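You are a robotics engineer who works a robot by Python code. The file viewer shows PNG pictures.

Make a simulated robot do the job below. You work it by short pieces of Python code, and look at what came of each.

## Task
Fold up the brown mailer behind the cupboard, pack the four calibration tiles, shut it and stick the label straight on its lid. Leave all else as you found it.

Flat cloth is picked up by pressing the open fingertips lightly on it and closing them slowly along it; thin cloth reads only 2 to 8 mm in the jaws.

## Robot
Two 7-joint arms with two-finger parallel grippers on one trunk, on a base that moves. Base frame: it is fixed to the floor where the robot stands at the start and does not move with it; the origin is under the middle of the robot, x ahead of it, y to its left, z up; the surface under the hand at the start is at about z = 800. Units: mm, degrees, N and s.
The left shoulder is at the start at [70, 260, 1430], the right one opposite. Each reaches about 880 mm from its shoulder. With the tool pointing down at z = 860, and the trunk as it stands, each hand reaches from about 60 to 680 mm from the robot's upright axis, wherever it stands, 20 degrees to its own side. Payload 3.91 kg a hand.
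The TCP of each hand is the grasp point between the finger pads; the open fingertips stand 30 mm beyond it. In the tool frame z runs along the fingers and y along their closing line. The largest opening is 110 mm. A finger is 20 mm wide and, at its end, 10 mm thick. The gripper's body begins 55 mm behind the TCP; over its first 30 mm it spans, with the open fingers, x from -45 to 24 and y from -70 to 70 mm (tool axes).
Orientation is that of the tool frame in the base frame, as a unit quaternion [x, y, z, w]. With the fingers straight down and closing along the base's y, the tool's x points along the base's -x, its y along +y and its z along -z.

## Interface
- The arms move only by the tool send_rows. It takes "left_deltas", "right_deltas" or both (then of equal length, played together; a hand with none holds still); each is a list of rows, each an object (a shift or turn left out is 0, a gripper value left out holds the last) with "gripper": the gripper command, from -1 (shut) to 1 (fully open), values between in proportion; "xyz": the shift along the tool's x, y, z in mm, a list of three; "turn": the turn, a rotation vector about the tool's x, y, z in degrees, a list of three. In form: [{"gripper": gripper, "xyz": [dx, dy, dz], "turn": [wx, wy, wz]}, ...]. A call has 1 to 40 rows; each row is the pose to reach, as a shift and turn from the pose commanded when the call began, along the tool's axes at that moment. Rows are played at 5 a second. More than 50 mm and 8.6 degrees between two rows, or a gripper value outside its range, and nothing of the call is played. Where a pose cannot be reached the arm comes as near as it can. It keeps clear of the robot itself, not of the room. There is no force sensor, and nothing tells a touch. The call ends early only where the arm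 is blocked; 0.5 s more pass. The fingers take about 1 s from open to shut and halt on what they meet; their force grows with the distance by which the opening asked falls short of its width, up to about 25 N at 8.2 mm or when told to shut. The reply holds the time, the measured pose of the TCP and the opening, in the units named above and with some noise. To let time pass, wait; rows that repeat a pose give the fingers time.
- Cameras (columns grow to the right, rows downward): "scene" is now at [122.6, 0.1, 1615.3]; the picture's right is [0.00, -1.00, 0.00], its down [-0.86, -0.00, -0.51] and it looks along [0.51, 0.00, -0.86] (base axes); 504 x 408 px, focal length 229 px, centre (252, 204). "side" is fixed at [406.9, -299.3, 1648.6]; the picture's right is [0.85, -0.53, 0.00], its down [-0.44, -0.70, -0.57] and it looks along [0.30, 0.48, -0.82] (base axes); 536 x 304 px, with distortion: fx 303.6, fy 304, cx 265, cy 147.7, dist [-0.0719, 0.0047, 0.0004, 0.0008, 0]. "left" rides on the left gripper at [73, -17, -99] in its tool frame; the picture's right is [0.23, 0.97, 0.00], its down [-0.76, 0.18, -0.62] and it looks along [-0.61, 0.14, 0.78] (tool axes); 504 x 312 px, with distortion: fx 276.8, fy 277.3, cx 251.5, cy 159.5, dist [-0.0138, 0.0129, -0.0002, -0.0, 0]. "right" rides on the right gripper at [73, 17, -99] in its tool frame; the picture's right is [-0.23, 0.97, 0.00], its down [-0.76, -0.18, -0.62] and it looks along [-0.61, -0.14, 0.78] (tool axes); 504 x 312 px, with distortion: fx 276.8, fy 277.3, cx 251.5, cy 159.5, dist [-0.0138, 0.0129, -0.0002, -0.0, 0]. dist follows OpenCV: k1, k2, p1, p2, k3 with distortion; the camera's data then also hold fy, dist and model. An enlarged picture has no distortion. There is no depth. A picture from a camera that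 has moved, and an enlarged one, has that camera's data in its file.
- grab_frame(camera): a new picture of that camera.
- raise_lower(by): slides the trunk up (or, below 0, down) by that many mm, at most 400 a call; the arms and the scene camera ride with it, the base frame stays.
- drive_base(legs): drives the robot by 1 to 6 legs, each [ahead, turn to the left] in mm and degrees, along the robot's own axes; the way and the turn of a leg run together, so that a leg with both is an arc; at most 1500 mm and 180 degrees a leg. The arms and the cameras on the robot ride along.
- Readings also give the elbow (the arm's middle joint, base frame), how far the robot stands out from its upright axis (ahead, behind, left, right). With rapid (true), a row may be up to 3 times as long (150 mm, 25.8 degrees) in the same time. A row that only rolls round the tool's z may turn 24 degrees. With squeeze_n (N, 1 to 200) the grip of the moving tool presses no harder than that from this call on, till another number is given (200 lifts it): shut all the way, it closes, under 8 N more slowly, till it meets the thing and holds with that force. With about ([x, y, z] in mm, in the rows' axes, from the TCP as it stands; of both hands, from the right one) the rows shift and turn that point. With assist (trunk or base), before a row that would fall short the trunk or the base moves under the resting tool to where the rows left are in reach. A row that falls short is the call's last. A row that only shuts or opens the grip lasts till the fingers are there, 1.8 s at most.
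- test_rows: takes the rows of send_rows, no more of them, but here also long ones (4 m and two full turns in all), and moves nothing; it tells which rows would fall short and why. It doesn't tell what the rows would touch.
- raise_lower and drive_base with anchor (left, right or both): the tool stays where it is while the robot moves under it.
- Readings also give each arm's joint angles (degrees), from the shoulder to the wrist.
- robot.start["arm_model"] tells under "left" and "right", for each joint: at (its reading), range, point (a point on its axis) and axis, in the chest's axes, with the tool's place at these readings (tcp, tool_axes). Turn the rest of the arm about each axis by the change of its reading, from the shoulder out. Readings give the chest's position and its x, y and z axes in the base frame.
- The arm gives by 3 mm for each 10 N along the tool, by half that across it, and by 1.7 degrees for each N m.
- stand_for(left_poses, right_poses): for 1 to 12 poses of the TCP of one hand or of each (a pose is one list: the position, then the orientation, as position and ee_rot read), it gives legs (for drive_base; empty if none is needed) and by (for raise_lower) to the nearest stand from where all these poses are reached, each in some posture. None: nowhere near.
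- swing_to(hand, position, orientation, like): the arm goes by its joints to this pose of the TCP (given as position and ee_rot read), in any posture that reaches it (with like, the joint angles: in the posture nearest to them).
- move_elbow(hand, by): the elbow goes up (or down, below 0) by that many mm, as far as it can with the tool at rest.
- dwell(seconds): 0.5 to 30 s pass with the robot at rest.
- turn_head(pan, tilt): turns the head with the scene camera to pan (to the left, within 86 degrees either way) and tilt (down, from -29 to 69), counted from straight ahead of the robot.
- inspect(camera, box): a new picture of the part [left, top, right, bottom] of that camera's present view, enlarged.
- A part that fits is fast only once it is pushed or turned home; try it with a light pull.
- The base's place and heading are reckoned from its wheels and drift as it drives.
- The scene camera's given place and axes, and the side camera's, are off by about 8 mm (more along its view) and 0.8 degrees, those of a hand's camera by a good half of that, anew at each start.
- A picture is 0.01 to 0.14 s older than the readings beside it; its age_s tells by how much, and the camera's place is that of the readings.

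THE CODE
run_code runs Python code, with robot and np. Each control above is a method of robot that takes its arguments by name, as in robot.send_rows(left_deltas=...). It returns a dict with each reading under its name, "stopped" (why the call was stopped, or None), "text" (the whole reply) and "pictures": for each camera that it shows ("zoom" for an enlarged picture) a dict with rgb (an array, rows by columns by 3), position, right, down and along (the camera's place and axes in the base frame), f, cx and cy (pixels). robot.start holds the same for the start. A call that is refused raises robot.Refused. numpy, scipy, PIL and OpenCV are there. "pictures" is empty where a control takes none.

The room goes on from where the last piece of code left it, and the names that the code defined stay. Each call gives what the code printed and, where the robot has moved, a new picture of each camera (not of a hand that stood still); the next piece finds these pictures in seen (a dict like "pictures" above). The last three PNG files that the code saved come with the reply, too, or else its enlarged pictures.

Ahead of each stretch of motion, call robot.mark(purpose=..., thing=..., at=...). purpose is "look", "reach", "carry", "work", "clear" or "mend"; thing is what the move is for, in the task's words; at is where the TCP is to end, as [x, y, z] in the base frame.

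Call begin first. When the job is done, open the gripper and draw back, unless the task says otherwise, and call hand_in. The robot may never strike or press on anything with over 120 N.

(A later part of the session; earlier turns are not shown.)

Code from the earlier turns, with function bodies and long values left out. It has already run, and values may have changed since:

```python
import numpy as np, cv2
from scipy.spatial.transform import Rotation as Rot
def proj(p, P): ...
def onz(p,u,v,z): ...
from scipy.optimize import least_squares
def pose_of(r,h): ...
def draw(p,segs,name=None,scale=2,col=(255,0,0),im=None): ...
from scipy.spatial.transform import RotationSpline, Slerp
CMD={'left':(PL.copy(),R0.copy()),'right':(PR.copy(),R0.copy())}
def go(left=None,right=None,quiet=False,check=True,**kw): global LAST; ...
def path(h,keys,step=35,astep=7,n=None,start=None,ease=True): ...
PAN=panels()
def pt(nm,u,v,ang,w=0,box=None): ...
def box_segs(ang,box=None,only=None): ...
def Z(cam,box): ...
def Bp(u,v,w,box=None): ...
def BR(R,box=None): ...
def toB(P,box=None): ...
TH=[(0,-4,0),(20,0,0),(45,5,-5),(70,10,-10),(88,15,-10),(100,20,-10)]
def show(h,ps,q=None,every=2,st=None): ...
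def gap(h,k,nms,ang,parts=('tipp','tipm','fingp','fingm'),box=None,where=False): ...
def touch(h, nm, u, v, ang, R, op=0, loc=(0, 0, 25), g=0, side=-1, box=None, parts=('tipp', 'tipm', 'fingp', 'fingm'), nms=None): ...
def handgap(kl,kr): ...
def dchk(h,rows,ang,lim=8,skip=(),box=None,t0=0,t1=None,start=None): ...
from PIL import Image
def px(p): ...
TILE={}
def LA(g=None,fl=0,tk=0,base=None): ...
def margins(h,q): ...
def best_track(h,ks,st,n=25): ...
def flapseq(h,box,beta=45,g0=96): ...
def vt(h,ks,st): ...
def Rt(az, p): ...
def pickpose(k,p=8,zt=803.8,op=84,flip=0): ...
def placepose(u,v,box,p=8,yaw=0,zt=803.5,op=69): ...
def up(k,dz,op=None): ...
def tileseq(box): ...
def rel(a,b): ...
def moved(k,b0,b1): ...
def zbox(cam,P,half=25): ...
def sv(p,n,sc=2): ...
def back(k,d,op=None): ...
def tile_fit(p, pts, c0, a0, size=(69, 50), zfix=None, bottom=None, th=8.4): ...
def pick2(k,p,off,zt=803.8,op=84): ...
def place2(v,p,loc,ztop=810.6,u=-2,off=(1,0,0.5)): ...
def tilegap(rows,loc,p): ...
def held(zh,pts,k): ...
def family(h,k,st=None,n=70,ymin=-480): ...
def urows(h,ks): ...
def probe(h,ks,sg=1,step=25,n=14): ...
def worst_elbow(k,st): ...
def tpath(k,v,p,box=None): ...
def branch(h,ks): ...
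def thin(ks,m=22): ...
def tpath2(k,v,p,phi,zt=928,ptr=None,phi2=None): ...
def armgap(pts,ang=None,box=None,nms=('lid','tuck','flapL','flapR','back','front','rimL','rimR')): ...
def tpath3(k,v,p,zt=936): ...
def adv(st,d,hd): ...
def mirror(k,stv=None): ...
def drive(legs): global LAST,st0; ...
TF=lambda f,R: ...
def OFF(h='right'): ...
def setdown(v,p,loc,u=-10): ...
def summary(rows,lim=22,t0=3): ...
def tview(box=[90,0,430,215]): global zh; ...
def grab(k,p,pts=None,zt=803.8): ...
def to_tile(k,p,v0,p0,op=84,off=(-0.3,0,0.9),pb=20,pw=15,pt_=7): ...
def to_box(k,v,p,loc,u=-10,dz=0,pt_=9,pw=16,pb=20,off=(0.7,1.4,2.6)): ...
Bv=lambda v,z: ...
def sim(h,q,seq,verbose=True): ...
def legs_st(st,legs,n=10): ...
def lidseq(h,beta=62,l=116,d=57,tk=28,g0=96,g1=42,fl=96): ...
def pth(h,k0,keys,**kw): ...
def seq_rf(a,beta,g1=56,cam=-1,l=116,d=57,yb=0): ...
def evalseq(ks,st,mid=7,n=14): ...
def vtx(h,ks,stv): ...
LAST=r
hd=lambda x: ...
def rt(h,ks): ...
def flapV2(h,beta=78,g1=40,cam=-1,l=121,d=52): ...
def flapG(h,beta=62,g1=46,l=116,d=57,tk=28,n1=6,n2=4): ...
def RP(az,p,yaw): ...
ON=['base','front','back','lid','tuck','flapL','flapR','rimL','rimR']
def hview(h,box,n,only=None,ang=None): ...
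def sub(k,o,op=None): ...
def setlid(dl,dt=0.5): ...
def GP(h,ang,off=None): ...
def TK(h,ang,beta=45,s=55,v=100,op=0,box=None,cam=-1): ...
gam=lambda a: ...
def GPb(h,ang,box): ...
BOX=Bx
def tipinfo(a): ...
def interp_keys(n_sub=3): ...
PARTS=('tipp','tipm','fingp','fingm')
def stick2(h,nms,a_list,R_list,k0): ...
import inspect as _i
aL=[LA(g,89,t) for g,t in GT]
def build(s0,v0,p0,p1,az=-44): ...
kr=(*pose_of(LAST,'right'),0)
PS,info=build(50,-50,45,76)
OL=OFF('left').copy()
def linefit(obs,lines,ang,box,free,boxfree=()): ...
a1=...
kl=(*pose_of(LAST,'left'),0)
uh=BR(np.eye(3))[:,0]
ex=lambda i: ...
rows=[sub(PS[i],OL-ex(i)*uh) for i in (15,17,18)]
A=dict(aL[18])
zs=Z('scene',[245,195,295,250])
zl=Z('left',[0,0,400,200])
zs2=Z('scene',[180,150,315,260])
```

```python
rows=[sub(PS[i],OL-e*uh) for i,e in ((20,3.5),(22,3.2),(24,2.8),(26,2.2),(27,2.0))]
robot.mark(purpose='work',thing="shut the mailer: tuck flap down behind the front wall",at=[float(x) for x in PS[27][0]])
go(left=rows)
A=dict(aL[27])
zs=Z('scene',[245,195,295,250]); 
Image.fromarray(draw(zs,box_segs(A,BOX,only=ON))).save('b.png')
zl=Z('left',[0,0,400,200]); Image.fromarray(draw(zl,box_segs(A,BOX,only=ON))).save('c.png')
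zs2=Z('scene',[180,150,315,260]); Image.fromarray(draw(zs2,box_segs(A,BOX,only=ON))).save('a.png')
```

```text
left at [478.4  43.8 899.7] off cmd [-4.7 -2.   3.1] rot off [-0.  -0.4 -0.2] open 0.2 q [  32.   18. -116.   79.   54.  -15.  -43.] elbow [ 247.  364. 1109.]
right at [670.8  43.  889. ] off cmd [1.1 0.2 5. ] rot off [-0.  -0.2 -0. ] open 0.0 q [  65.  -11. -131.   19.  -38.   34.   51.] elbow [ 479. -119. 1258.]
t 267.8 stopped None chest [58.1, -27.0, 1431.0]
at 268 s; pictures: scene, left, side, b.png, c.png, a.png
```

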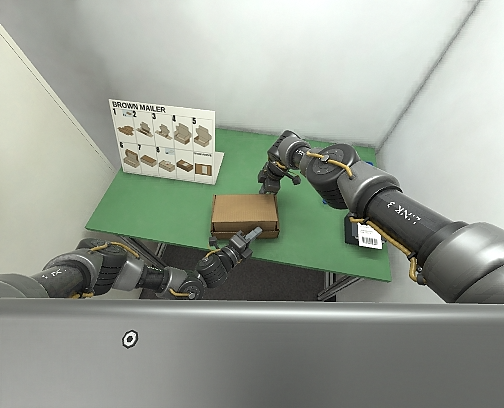

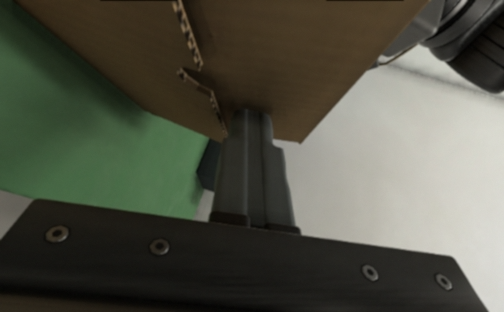

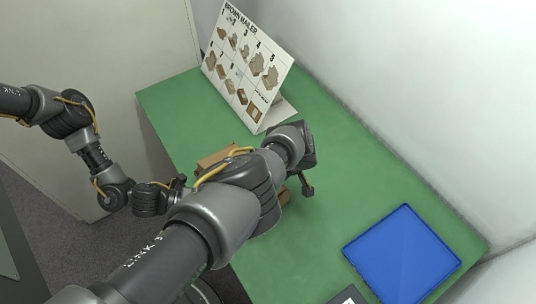

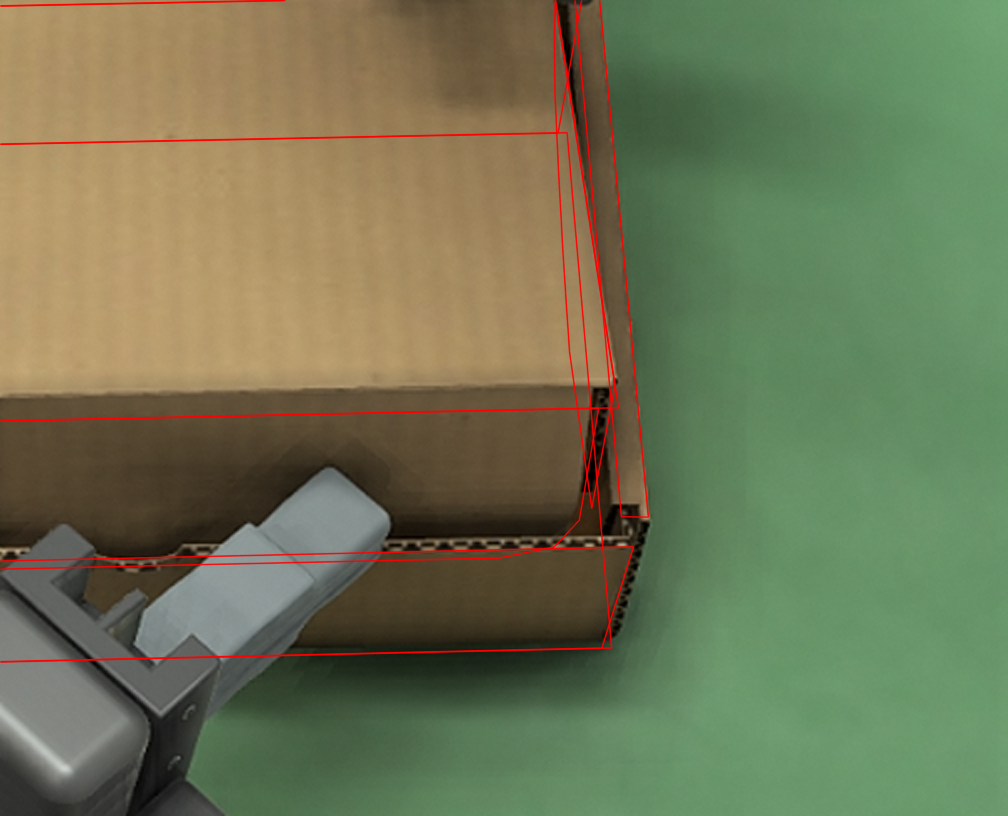

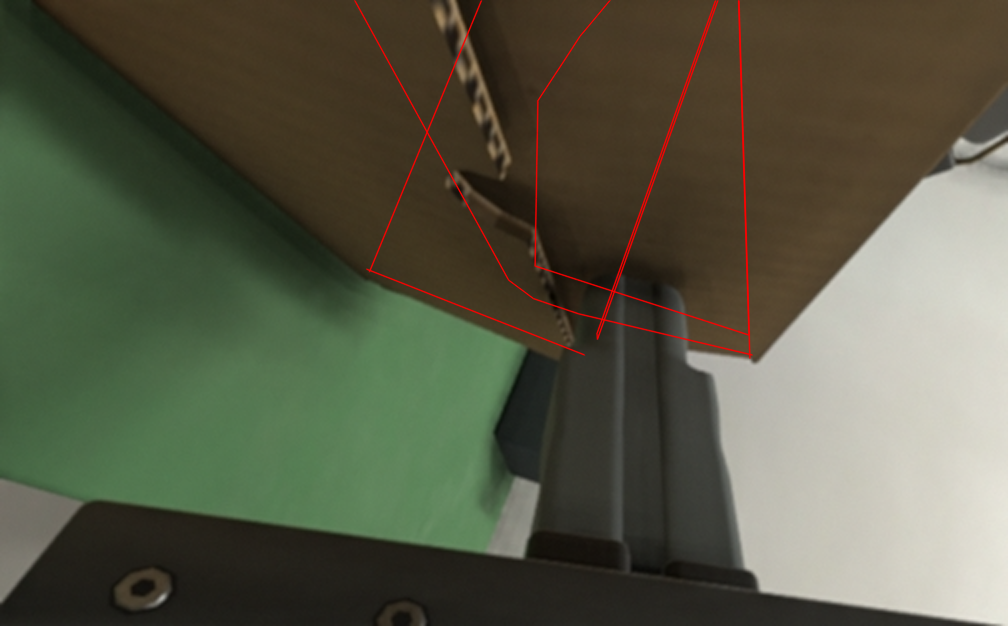

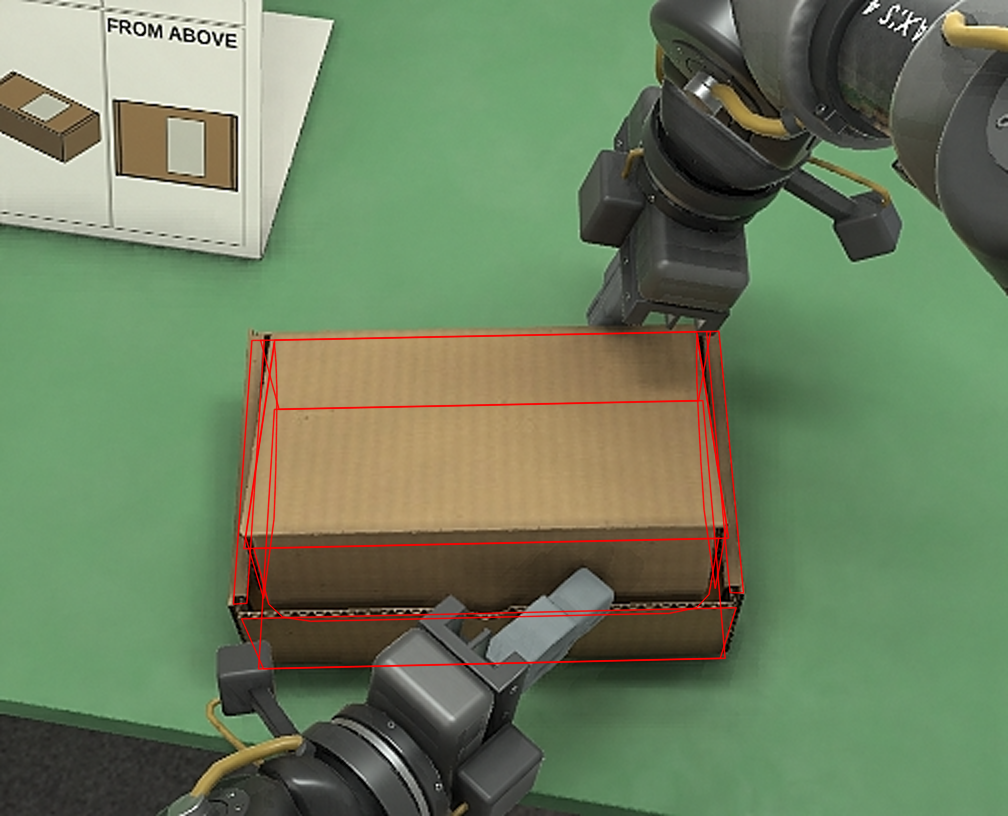

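```python
BOX['c']=BOX['c']+1.2*uh
def tuck_on_wall(g):
    # tuck angle at which it rests against the front wall
    for t in np.arange(115,70,-0.5):
        a=LA(g,89,t); T=toB(pt('tuck',371,0,a)); uw=-76.5-4.1*T[2]/74.4
        if T[0]-uw<3: return t
    return 90
A=LA(21.5,89,tuck_on_wall(21.5)); print(A['tuck'])
gs=np.linspace(21.5,-1,8); aP=[LA(g,89,tuck_on_wall(g)) for g in gs]
Rp=RP(-44,46,-90)
k0=touch('left','lid',300.5-24,-32,aP[0],Rp,parts=PARTS)
PP,info=stick2('left',['lid'],aP,[Rp]*len(aP),k0)
print([(round(float(300.5-i[0][0])),round(float(i[0][1]))) for i in info]); print([toB(k[0]).round(0) for k in PP])
kc=(CMD['left'][0],CMD['left'][1],0)
OLf=np.array([-3.5,-1.5,1.5])
Rm=Slerp([0,1],Rot.from_matrix([kc[1],Rp]))
b0=toB(kc[0]); print(b0)
k1=(Bp(b0[0]-15,b0[1],b0[2]),kc[1],0)
k2=(Bp(b0[0]-14,b0[1]+3,b0[2]+36),Rm(0.35).as_matrix(),0)
bt=toB(PP[0][0]-OLf)
k3=(Bp(bt[0]-22,bt[1],bt[2]+20),Rm(0.8).as_matrix(),0)
k4=(Bp(bt[0]-2,bt[1],bt[2]+12),Rp,0)
rel=path('left',[k1],step=8,ease=False)
ov=path('left',[k2,k3,k4],step=22,astep=6,start=rel[-1])
print(len(rel),len(ov)); A_up=LA(25,89,tuck_on_wall(25))
mm=lambda ks:[(k[0]+OLf,k[1],k[2]) for k in ks]
dchk('left',mm(ov),A,lim=20,start=mm(rel)[-1]); dchk('left',mm(ov),A_up,lim=20,start=mm(rel)[-1])
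print(rt('left',rel+ov+[sub(k,OLf) for k in PP])); print(handgap(PP[-1],kr),handgap(PP[0],kr))
q=show('left',rel+ov+PP,every=3)
```

```text
101.5
[(20, -36), (20, -36), (20, -36), (20, -36), (20, -36), (20, -36), (20, -36)]
[array([-50., -20., 150.]), array([-53., -20., 143.]), array([-55., -20., 136.]), array([-57., -20., 129.]), array([-58., -20., 122.]), array([-59., -20., 115.]), array([-59., -20., 108.]), array([-59., -20., 100.])]
[-94.60363213 -28.35247234  95.55138882]
2 7
left closest (mm,row,lag): {'tipp/front': (15.0, 0.0, 0), 'tipm/front': (8.0, 0.0, 0), 'tipp/tuck': (11.0, 4.25, 0.18), 'tipm/tuck': (7.0, 5.0, 0.18), 'tipp/lid': (11.0, 4.25, 0.18), 'tipm/lid': (7.0, 5.0, 0.18)}
left closest (mm,row,lag): {'tipp/front': (15.0, 0.0, 0), 'tipm/front': (8.0, 0.0, 0), 'tipp/tuck': (6.0, 5.0, 0.18), 'tipm/tuck': (1.0, 5.5, 0.18), 'tipp/lid': (6.0, 5.0, 0.18), 'tipm/lid': (1.0, 5.5, 0.18), 'fingm/lid': (12.0, 7.0, 0), 'fingm/tuck': (12.0, 7.0, 0)}
ok
(93, 'tipp', 'house') (64, 'tipp', 'house')
   3 [468.  43. 910.] [  34.   20. -117.   86.   53.  -21.  -46.] elb [ 252.  374. 1120.] err 0
   6 [483.  53. 958.] [  45.   24. -114.  104.   35.  -43.  -41.] elb [ 296.  413. 1170.] err 0
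   9 [526.  65. 962.] [  54.   24. -106.  102.   -2.  -47.  -13.] elb [ 340.  415. 1215.] err 0
   12 [520.  63. 937.] [  52.   23. -108.   99.    2.  -46.  -16.] elb [ 334.  408. 1202.] err 0
   15 [516.  62. 916.] [  50.   22. -109.   96.    6.  -44.  -18.] elb [ 328.  400. 1191.] err 0
   17 [516.  62. 901.] [  49.   21. -110.   93.    8.  -42.  -19.] elb [ 325.  395. 1185.] err 0
at 268 s; pictures: scene, side
```

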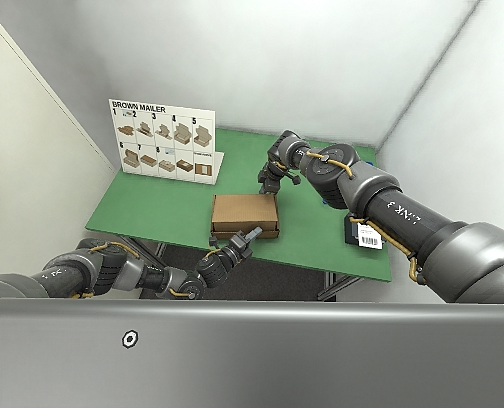

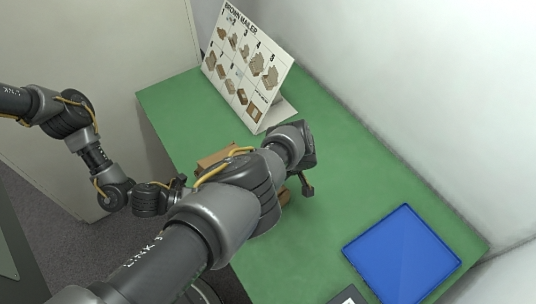

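```python
robot.mark(purpose='clear',thing="the mailer's tuck flap",at=[float(x) for x in rel[-1][0]])
go(left=rel)
zs=Z('scene',[245,195,295,250]); 
Image.fromarray(draw(zs,box_segs(A,BOX,only=ON))).save('b.png')
zl=Z('left',[0,0,400,200]); Image.fromarray(draw(zl,box_segs(A,BOX,only=ON))).save('c.png')
```

```text
left at [464.5  41.7 897.4] off cmd [-3.9 -1.   0.8] rot off [ 0.  -0.2 -0.2] open 0.2 q [  31.   18. -116.   80.   56.  -15.  -45.] elbow [ 239.  364. 1105.]
right at [670.2  43.1 888.4] off cmd [0.5 0.3 4.4] rot off [-0.1 -0.1 -0. ] open 0.0 q [  65.  -11. -131.   19.  -38.   34.   51.] elbow [ 478. -120. 1256.]
t 269.2 stopped None chest [58.6, -27.1, 1431.0]
at 269 s; pictures: scene, left, side, b.png, c.png
```

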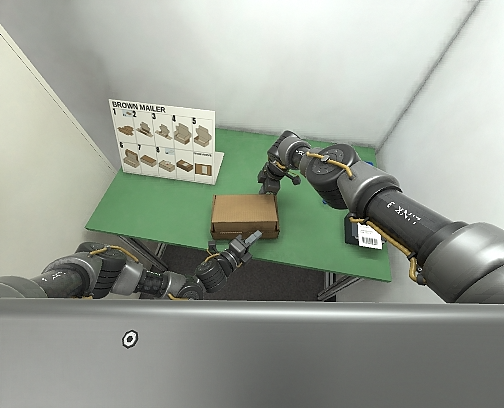

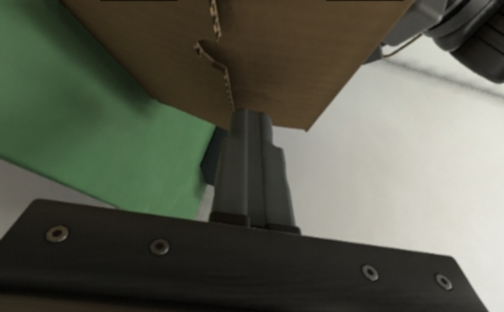

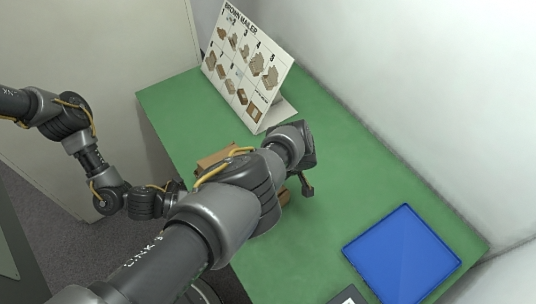

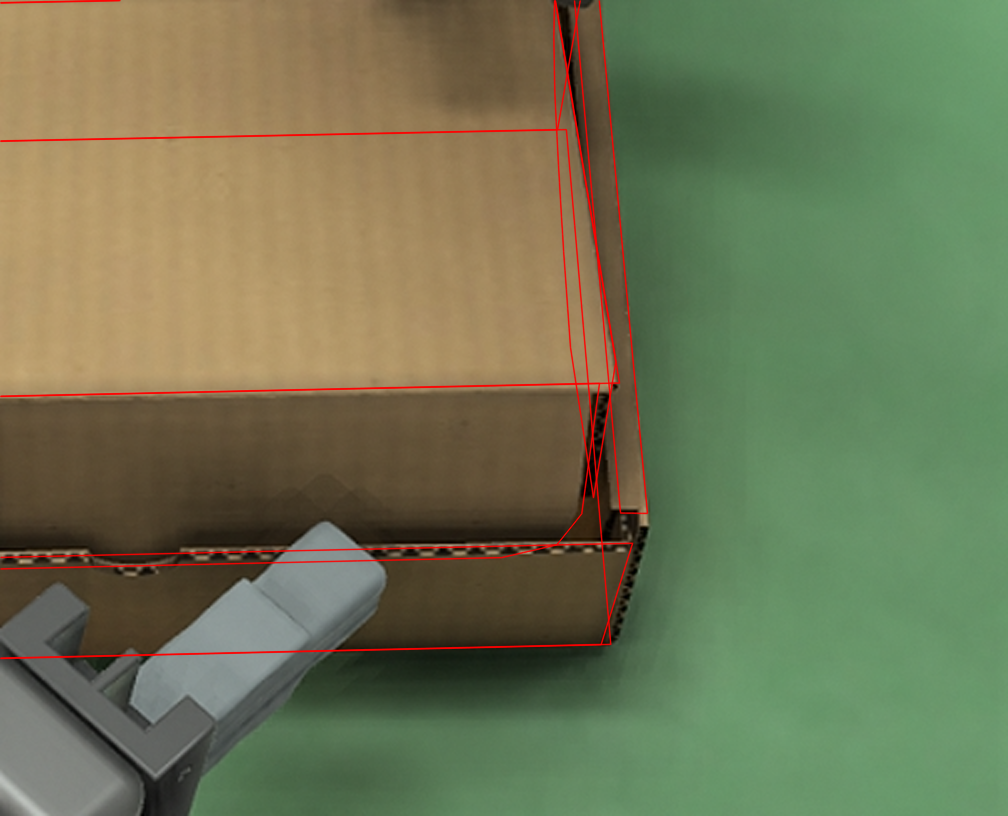

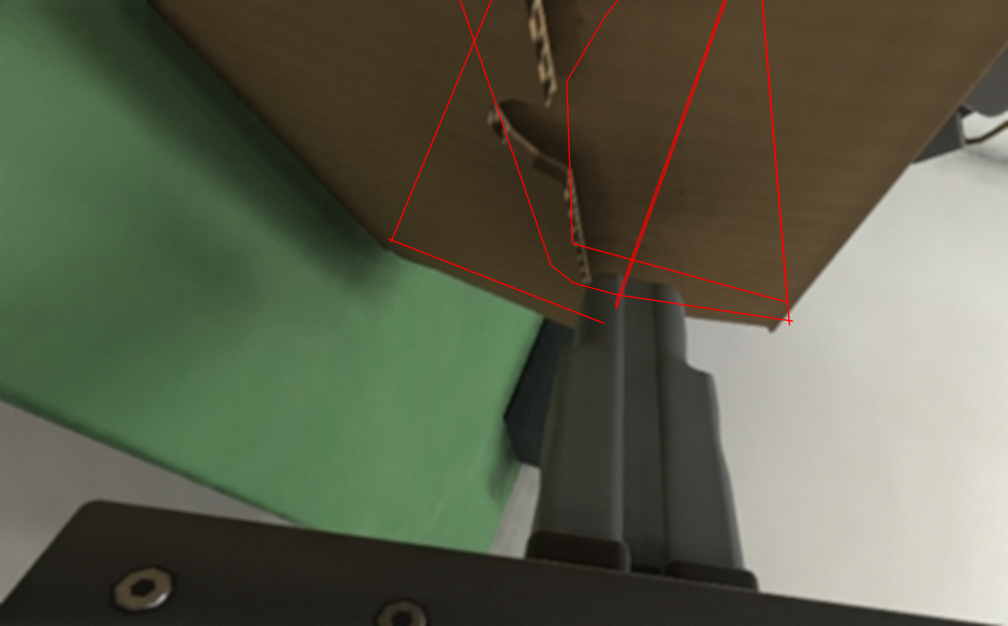

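```python
BOX['c']=BOX['c']-0.8*uh
k3=(Bp(bt[0]-24,bt[1],bt[2]+22),Rm(0.8).as_matrix(),0)
k4=(Bp(bt[0]-2,bt[1],bt[2]+11),Rp,0)
ov=path('left',[k2,k3,k4],step=22,astep=6)
dchk('left',mm(ov),A,lim=20,start=mm(rel)[-1])
rows=[sub(PP[i],OLf) for i in (0,2,4,6,7)]
robot.mark(purpose='work',thing="shut the mailer: press the lid down",at=[float(x) for x in PP[-1][0]])
go(left=ov+rows)
A=LA(0,89,88)
zs=Z('scene',[245,195,295,250]); 
Image.fromarray(draw(zs,box_segs(A,BOX,only=ON))).save('b.png')
zl=Z('left',[0,0,504,312]); Image.fromarray(draw(zl,box_segs(A,BOX,only=ON))).save('c.png')
zs2=Z('scene',[180,150,315,260]); Image.fromarray(draw(zs2,[])).save('a.png')
kl=(*pose_of(LAST,'left'),0); print(gap('left',kl,['lid'],A,PARTS,where=True))
```

```text
left closest (mm,row,lag): {'tipp/front': (15.0, 0.0, 0), 'tipm/front': (7.0, 0.0, 0), 'tipp/tuck': (11.0, 4.25, 0.18), 'tipm/tuck': (8.0, 4.75, 0.18), 'tipp/lid': (11.0, 4.25, 0.18), 'tipm/lid': (8.0, 4.75, 0.18), 'fingm/lid': (20.0, 7.0, 0), 'fingm/tuck': (20.0, 7.0, 0)}
left at [516.   62.3 907.5] off cmd [-3.2 -1.1  7.6] rot off [-0.5 -1.2 -0.1] open 0.2 q [  49.   22. -110.   94.    9.  -42.  -20.] elbow [ 324.  399. 1186.]
right at [669.1  41.6 888.6] off cmd [-0.6 -1.2  4.6] rot off [-0.  -0.2 -0. ] open 0.0 q [  65.  -11. -131.   19.  -38.   34.   51.] elbow [ 476. -121. 1260.]
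t 272.0 stopped None chest [56.6, -26.7, 1431.6]
(np.float64(4.362227038521507), 'lid', array([279., -36.]), 'tipm', array([ -9.1182161 , -14.21475907,  33.23350615]))
at 272 s; pictures: scene, left, side, b.png, c.png, a.png
```

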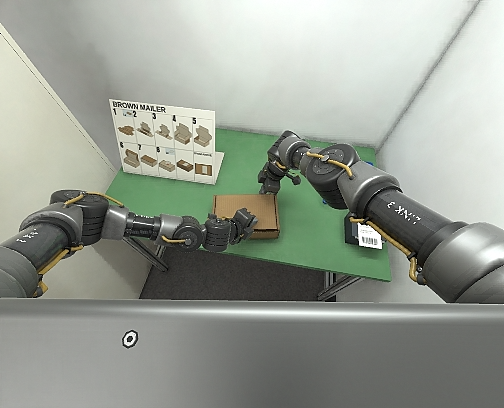

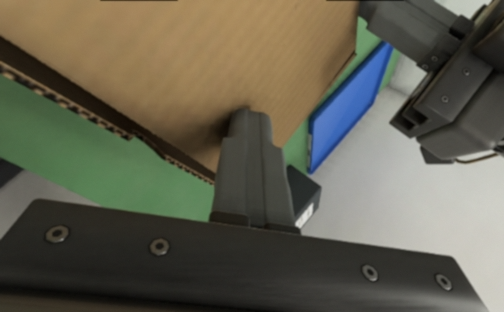

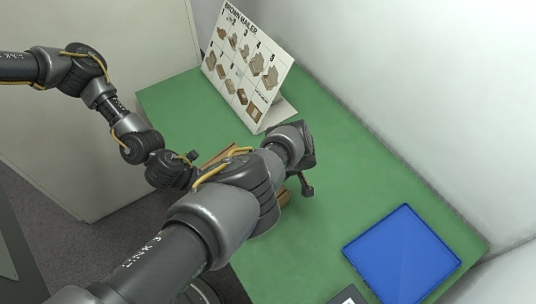

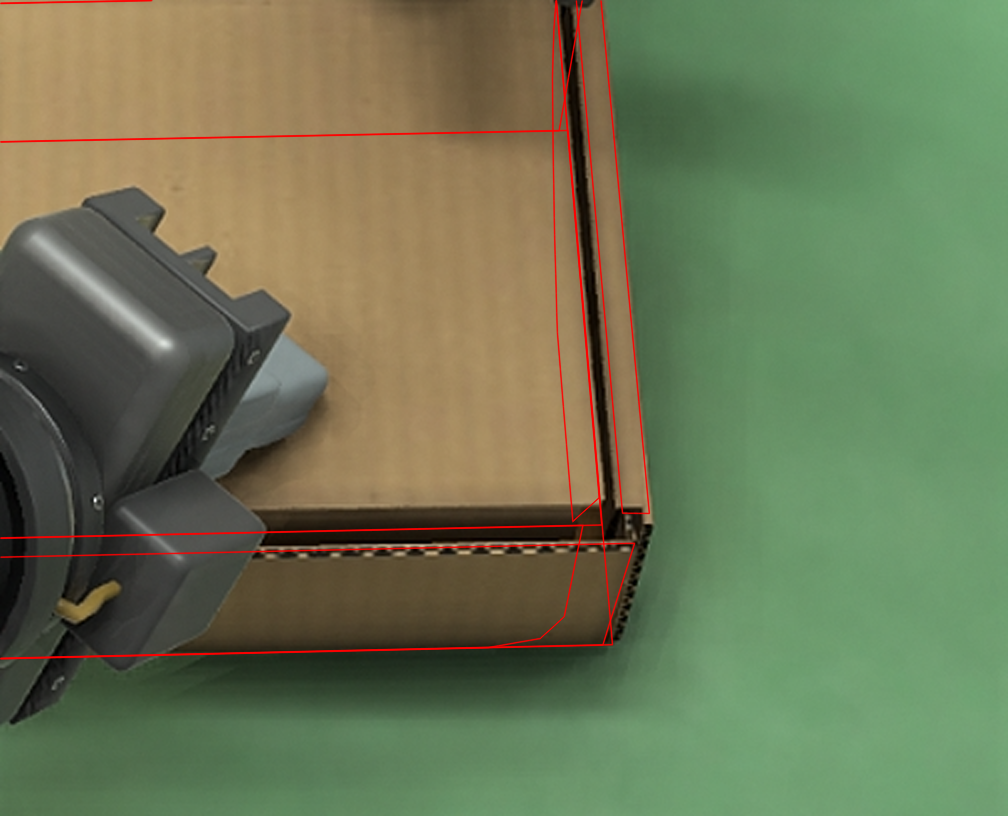

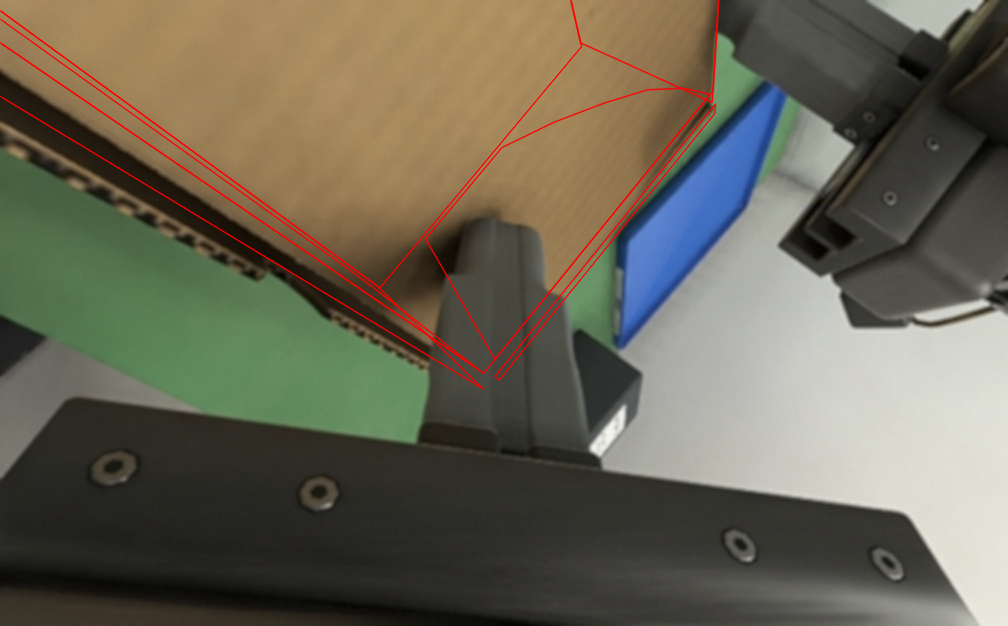

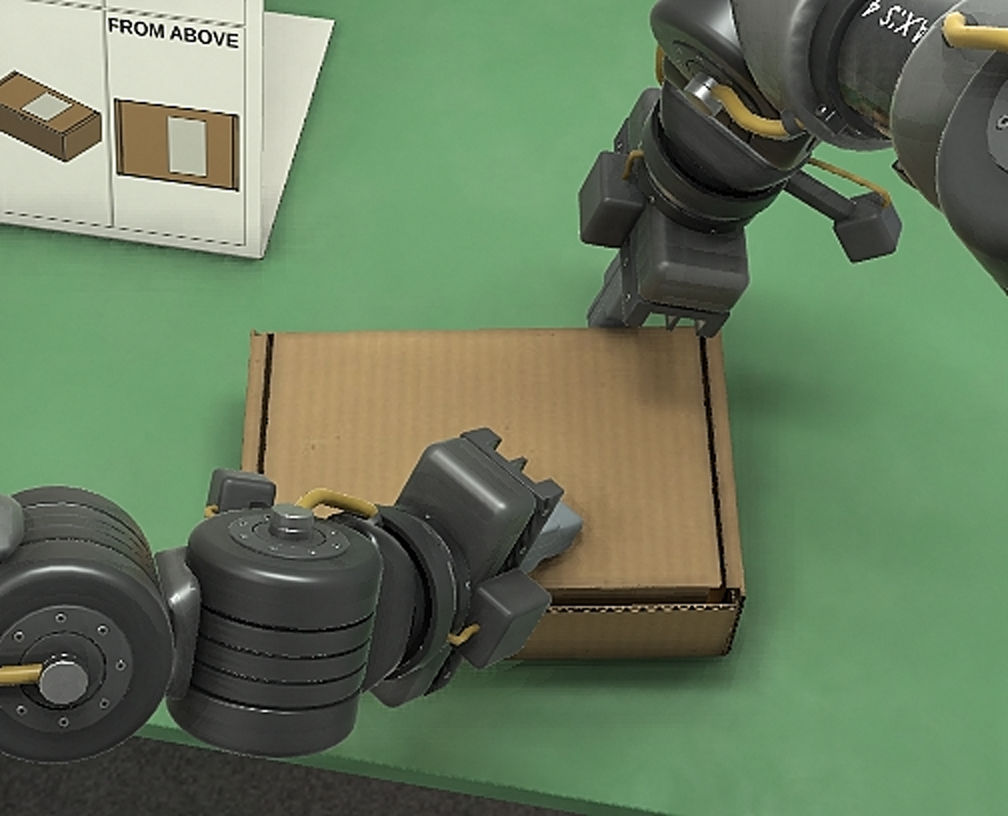

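```python
za=Z('scene',[262,218,286,242]); Image.fromarray(draw(za,[])).save('a.png')
zb=Z('left',[0,0,240,200]); Image.fromarray(draw(zb,[])).save('b.png')
zc=Z('side',[190,130,300,215]); Image.fromarray(draw(zc,box_segs(A,BOX,only=['lid','rimL','rimR','front']))).save('c.png')
print(PAN['rimR'],PAN['back'],PAN['outR'])
```

```text
('outR', (0, -195.3), (-1, 0), [(-73.7, -195.3), (73.7, -195.3), (73.5, -201.7), (-73.5, -201.7)]) ('base', (76.5, 0), (0, -1), [(76.5, -116.8), (76.5, 116.8), (150, 116.8), (150, -116.8)]) ('base', (0, -119.3), (-1, 0), [(-77.7, -119.3), (77.7, -119.3), (77.7, -195.3), (-77.7, -195.3)])
at 272 s; pictures: a.png, b.png, c.png
```

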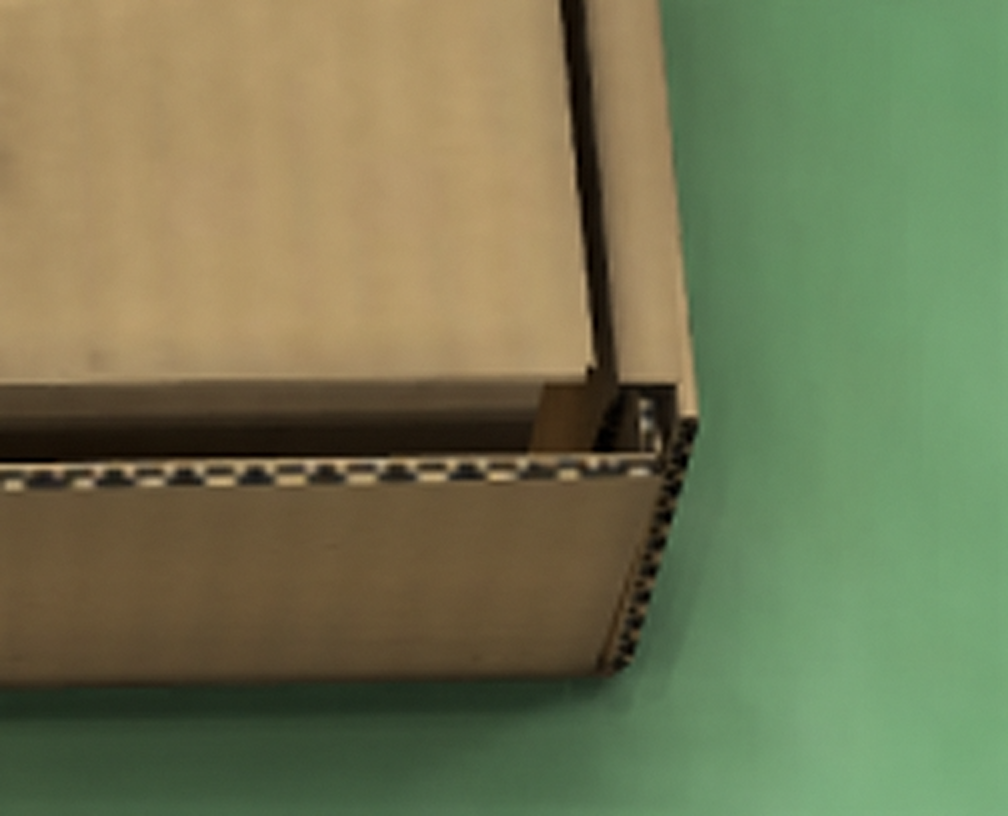

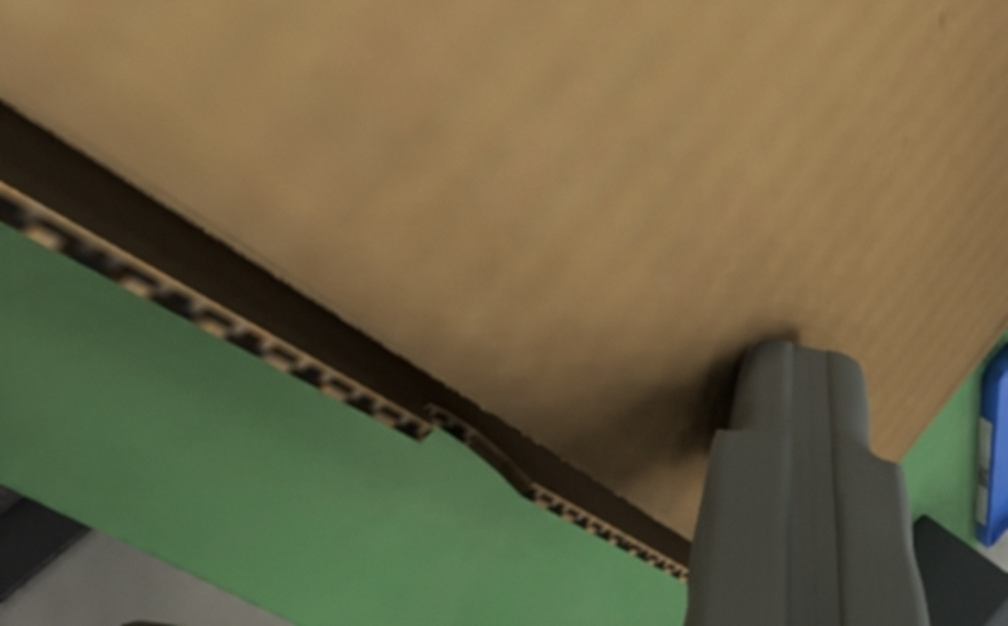

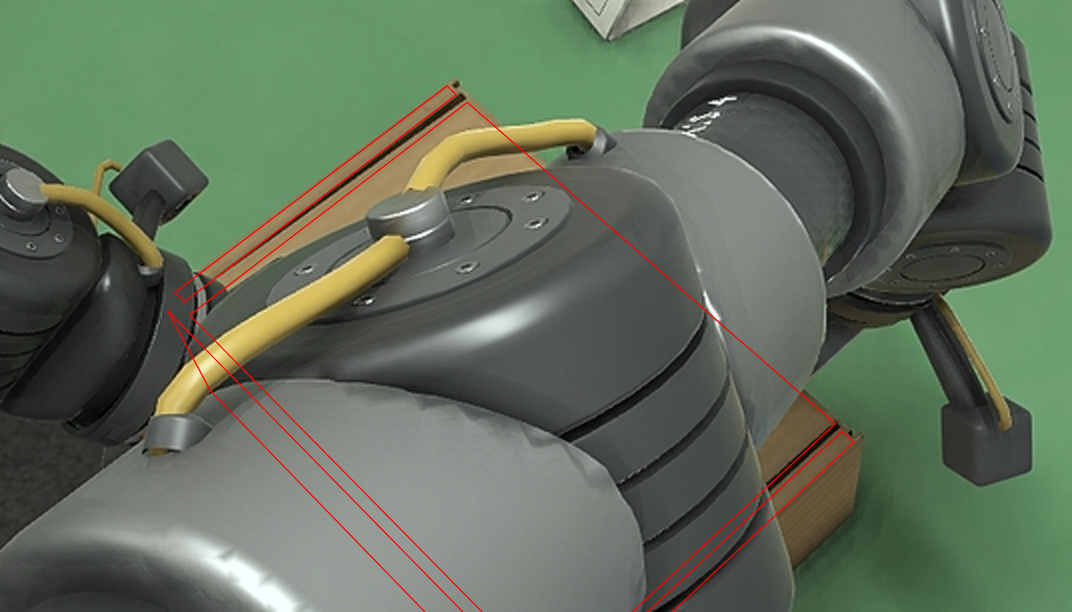

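```python
def rayd(p,x,y):
    X=onz(p,*px((x,y)),870.); d=X-np.array(p['position']); return np.array(p['position']),d/np.linalg.norm(d)
Rb=BR(np.eye(3))
def uw(obs):
    # edge parallel to v: each ray gives a line in the (u,w) plane
    M=[];b=[]
    for p,x,y in obs:
        o,d=rayd(p,x,y); o=toB(o); d=Rb.T@d; n=np.array([d[2],-d[0]]); n/=np.linalg.norm(n); M.append(n); b.append(n@o[[0,2]])
    s=np.linalg.lstsq(np.array(M),np.array(b),rcond=None)[0]; return s.round(1),(np.array(M)@s-b).round(1)
print('lid edge',uw([(za,20,386),(za,500,380),(zb,0,98),(zb,350,322),(zb,690,541)]))
print('wall top inner',uw([(za,20,462),(za,500,452),(zb,0,180),(zb,420,418),(zb,685,572)]))
print('wall top outer',uw([(za,20,490),(za,500,480),(zb,0,222),(zb,420,442),(zb,685,584)]))
```

```text
lid edge (array([-76.2,  87. ]), array([ 0.2, -0.2, -0.1,  0. ,  0.1]))
wall top inner (array([-82.2,  80.7]), array([ 0. , -0. ,  0.1,  0.2, -0.3]))
wall top outer (array([-84.9,  79.4]), array([ 0. , -0. , -0.2,  0.1,  0.1]))
at 272 s; pictures: none, as the robot has not moved
```

```python
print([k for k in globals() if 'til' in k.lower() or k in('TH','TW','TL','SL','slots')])
for w in (6,12):
    print(w,'right tile edge',[toB(onz(zs,*px(q),801+w)).round(1) for q in [(553,530),(566,530),(563,470)]])
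    print(w,'row',[toB(onz(zs2,*px(q),801+w)).round(1) for q in [(291,610),(293,505),(388,610),(397,610),(493,608),(503,608),(597,606),(609,604),(704,603)]])
print('floor edge',toB(onz(zs,*px((572,530)),802.5)).round(1))
print('flap low edge',[toB(pt('flapR',u,-174.3,LA(2,89,88))).round(1) for u in (216,271)])
```

```text
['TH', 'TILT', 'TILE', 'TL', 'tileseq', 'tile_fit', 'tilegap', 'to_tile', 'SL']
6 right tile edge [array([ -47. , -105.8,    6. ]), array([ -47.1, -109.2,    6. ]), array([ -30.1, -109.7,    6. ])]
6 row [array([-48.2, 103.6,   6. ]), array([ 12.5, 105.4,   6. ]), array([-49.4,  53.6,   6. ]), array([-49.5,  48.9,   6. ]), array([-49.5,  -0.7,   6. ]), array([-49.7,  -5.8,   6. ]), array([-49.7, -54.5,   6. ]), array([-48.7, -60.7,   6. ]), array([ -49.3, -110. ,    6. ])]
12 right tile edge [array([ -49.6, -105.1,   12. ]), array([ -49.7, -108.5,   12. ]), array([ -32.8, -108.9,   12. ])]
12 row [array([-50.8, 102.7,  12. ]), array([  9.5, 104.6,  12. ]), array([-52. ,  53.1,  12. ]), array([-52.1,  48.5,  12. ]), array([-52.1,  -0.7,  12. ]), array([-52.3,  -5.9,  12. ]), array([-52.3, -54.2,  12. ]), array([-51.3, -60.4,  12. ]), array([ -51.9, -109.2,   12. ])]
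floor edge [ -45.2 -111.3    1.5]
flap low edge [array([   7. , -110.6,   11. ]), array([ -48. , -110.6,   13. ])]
at 272 s; pictures: none, as the robot has not moved
```

```python
print(TH if not isinstance(TH,(list,np.ndarray)) else np.shape(TH),TILE)
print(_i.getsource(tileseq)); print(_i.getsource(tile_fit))
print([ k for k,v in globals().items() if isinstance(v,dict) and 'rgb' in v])
```

```text
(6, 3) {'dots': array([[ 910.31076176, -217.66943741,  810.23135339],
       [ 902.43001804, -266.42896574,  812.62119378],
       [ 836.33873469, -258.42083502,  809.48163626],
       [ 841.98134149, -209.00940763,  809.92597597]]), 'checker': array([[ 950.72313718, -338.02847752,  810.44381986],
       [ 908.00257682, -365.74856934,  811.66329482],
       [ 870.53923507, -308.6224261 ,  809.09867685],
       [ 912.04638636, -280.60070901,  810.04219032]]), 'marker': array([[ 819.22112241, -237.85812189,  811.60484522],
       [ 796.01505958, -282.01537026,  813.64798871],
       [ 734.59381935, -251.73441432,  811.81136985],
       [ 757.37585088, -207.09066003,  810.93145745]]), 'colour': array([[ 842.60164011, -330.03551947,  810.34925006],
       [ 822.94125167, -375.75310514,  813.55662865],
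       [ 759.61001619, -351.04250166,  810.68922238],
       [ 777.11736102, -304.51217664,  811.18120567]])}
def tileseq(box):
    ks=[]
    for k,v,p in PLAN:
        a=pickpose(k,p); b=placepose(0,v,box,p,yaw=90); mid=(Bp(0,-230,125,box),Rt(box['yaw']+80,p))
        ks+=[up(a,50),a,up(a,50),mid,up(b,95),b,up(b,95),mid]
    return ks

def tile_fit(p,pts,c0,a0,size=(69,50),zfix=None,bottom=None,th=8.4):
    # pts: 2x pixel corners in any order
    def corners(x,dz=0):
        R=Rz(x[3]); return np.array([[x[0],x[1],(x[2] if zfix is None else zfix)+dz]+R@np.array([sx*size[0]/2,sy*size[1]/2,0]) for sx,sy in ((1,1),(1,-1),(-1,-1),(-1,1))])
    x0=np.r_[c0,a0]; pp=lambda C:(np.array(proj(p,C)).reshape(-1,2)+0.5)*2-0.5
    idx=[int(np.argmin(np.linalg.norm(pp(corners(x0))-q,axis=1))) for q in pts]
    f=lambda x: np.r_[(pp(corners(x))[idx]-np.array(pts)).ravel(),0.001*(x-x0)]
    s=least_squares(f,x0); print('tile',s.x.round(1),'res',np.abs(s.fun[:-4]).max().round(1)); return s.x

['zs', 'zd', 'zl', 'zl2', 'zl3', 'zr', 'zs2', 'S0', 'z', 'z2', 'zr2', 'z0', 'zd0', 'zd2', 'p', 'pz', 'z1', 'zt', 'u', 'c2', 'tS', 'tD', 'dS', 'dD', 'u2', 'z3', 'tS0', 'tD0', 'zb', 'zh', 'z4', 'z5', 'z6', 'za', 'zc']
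at 272 s; pictures: none, as the robot has not moved
```

```python
zb2=Z('left',[260,10,400,170]); Image.fromarray(draw(zb2,[])).save('b.png')
zc2=Z('side',[205,138,245,168]); Image.fromarray(draw(zc2,[])).save('c.png')
zc3=Z('side',[268,180,308,215]); Image.fromarray(draw(zc3,[])).save('a.png')
print(toB(np.array(zb2['position'])),toB(np.array(zc2['position'])),toB(np.array(za['position'])))
```

```text
[-67.0650914   93.19455211 162.        ] [-237.05790786 -351.07909939  844.10287697] [-400.60713364  -11.59911892  816.88952687]
at 272 s; pictures: b.png, c.png, a.png
```

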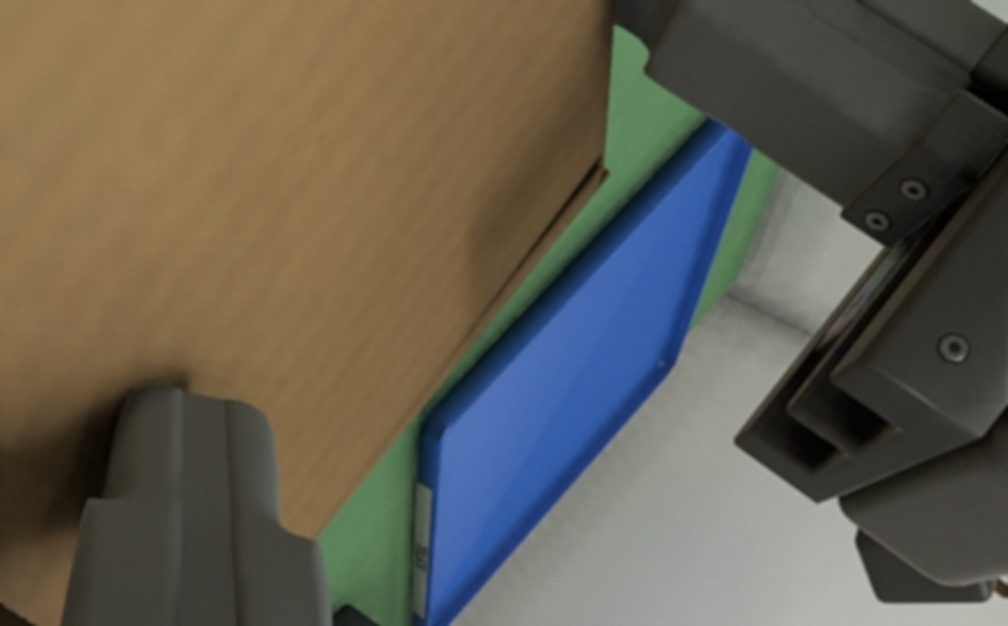

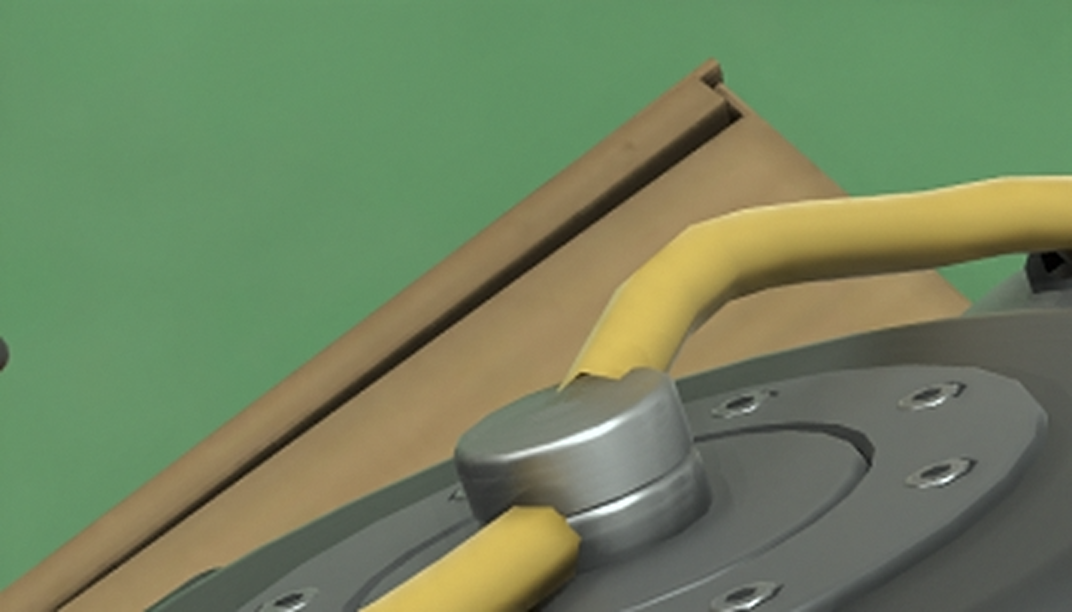

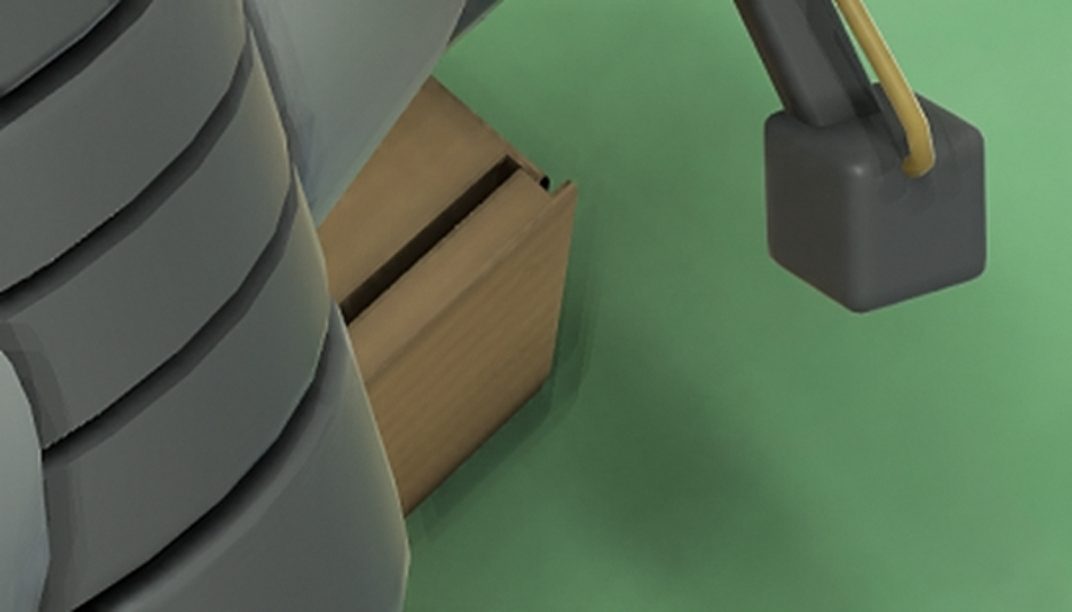

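```python
kc=(CMD['left'][0],CMD['left'][1],0)
rows=[up(kc,-2),up(kc,-4)]
robot.mark(purpose='work',thing="shut the mailer: press the lid home",at=[float(x) for x in rows[-1][0]])
go(left=rows)
zb2=Z('left',[260,10,400,170]); Image.fromarray(draw(zb2,[])).save('b.png')
zc2=Z('side',[205,138,245,168]); Image.fromarray(draw(zc2,[])).save('c.png')
za=Z('scene',[262,218,286,242]); Image.fromarray(draw(za,[])).save('a.png')
```

```text
left at [515.8  62.1 906.1] off cmd [-3.4 -1.3 10.2] rot off [-0.7 -1.4 -0.1] open 0.2 q [  49.   21. -110.   94.   10.  -42.  -21.] elbow [ 323.  397. 1185.]
right at [668.9  41.5 888.6] off cmd [-0.8 -1.3  4.6] rot off [ 0.  -0.3 -0.1] open 0.0 q [  65.  -11. -131.   19.  -38.   33.   51.] elbow [ 479. -122. 1258.]
t 272.6 stopped None chest [56.1, -26.6, 1431.5]
at 273 s; pictures: scene, side, b.png, c.png, a.png
```

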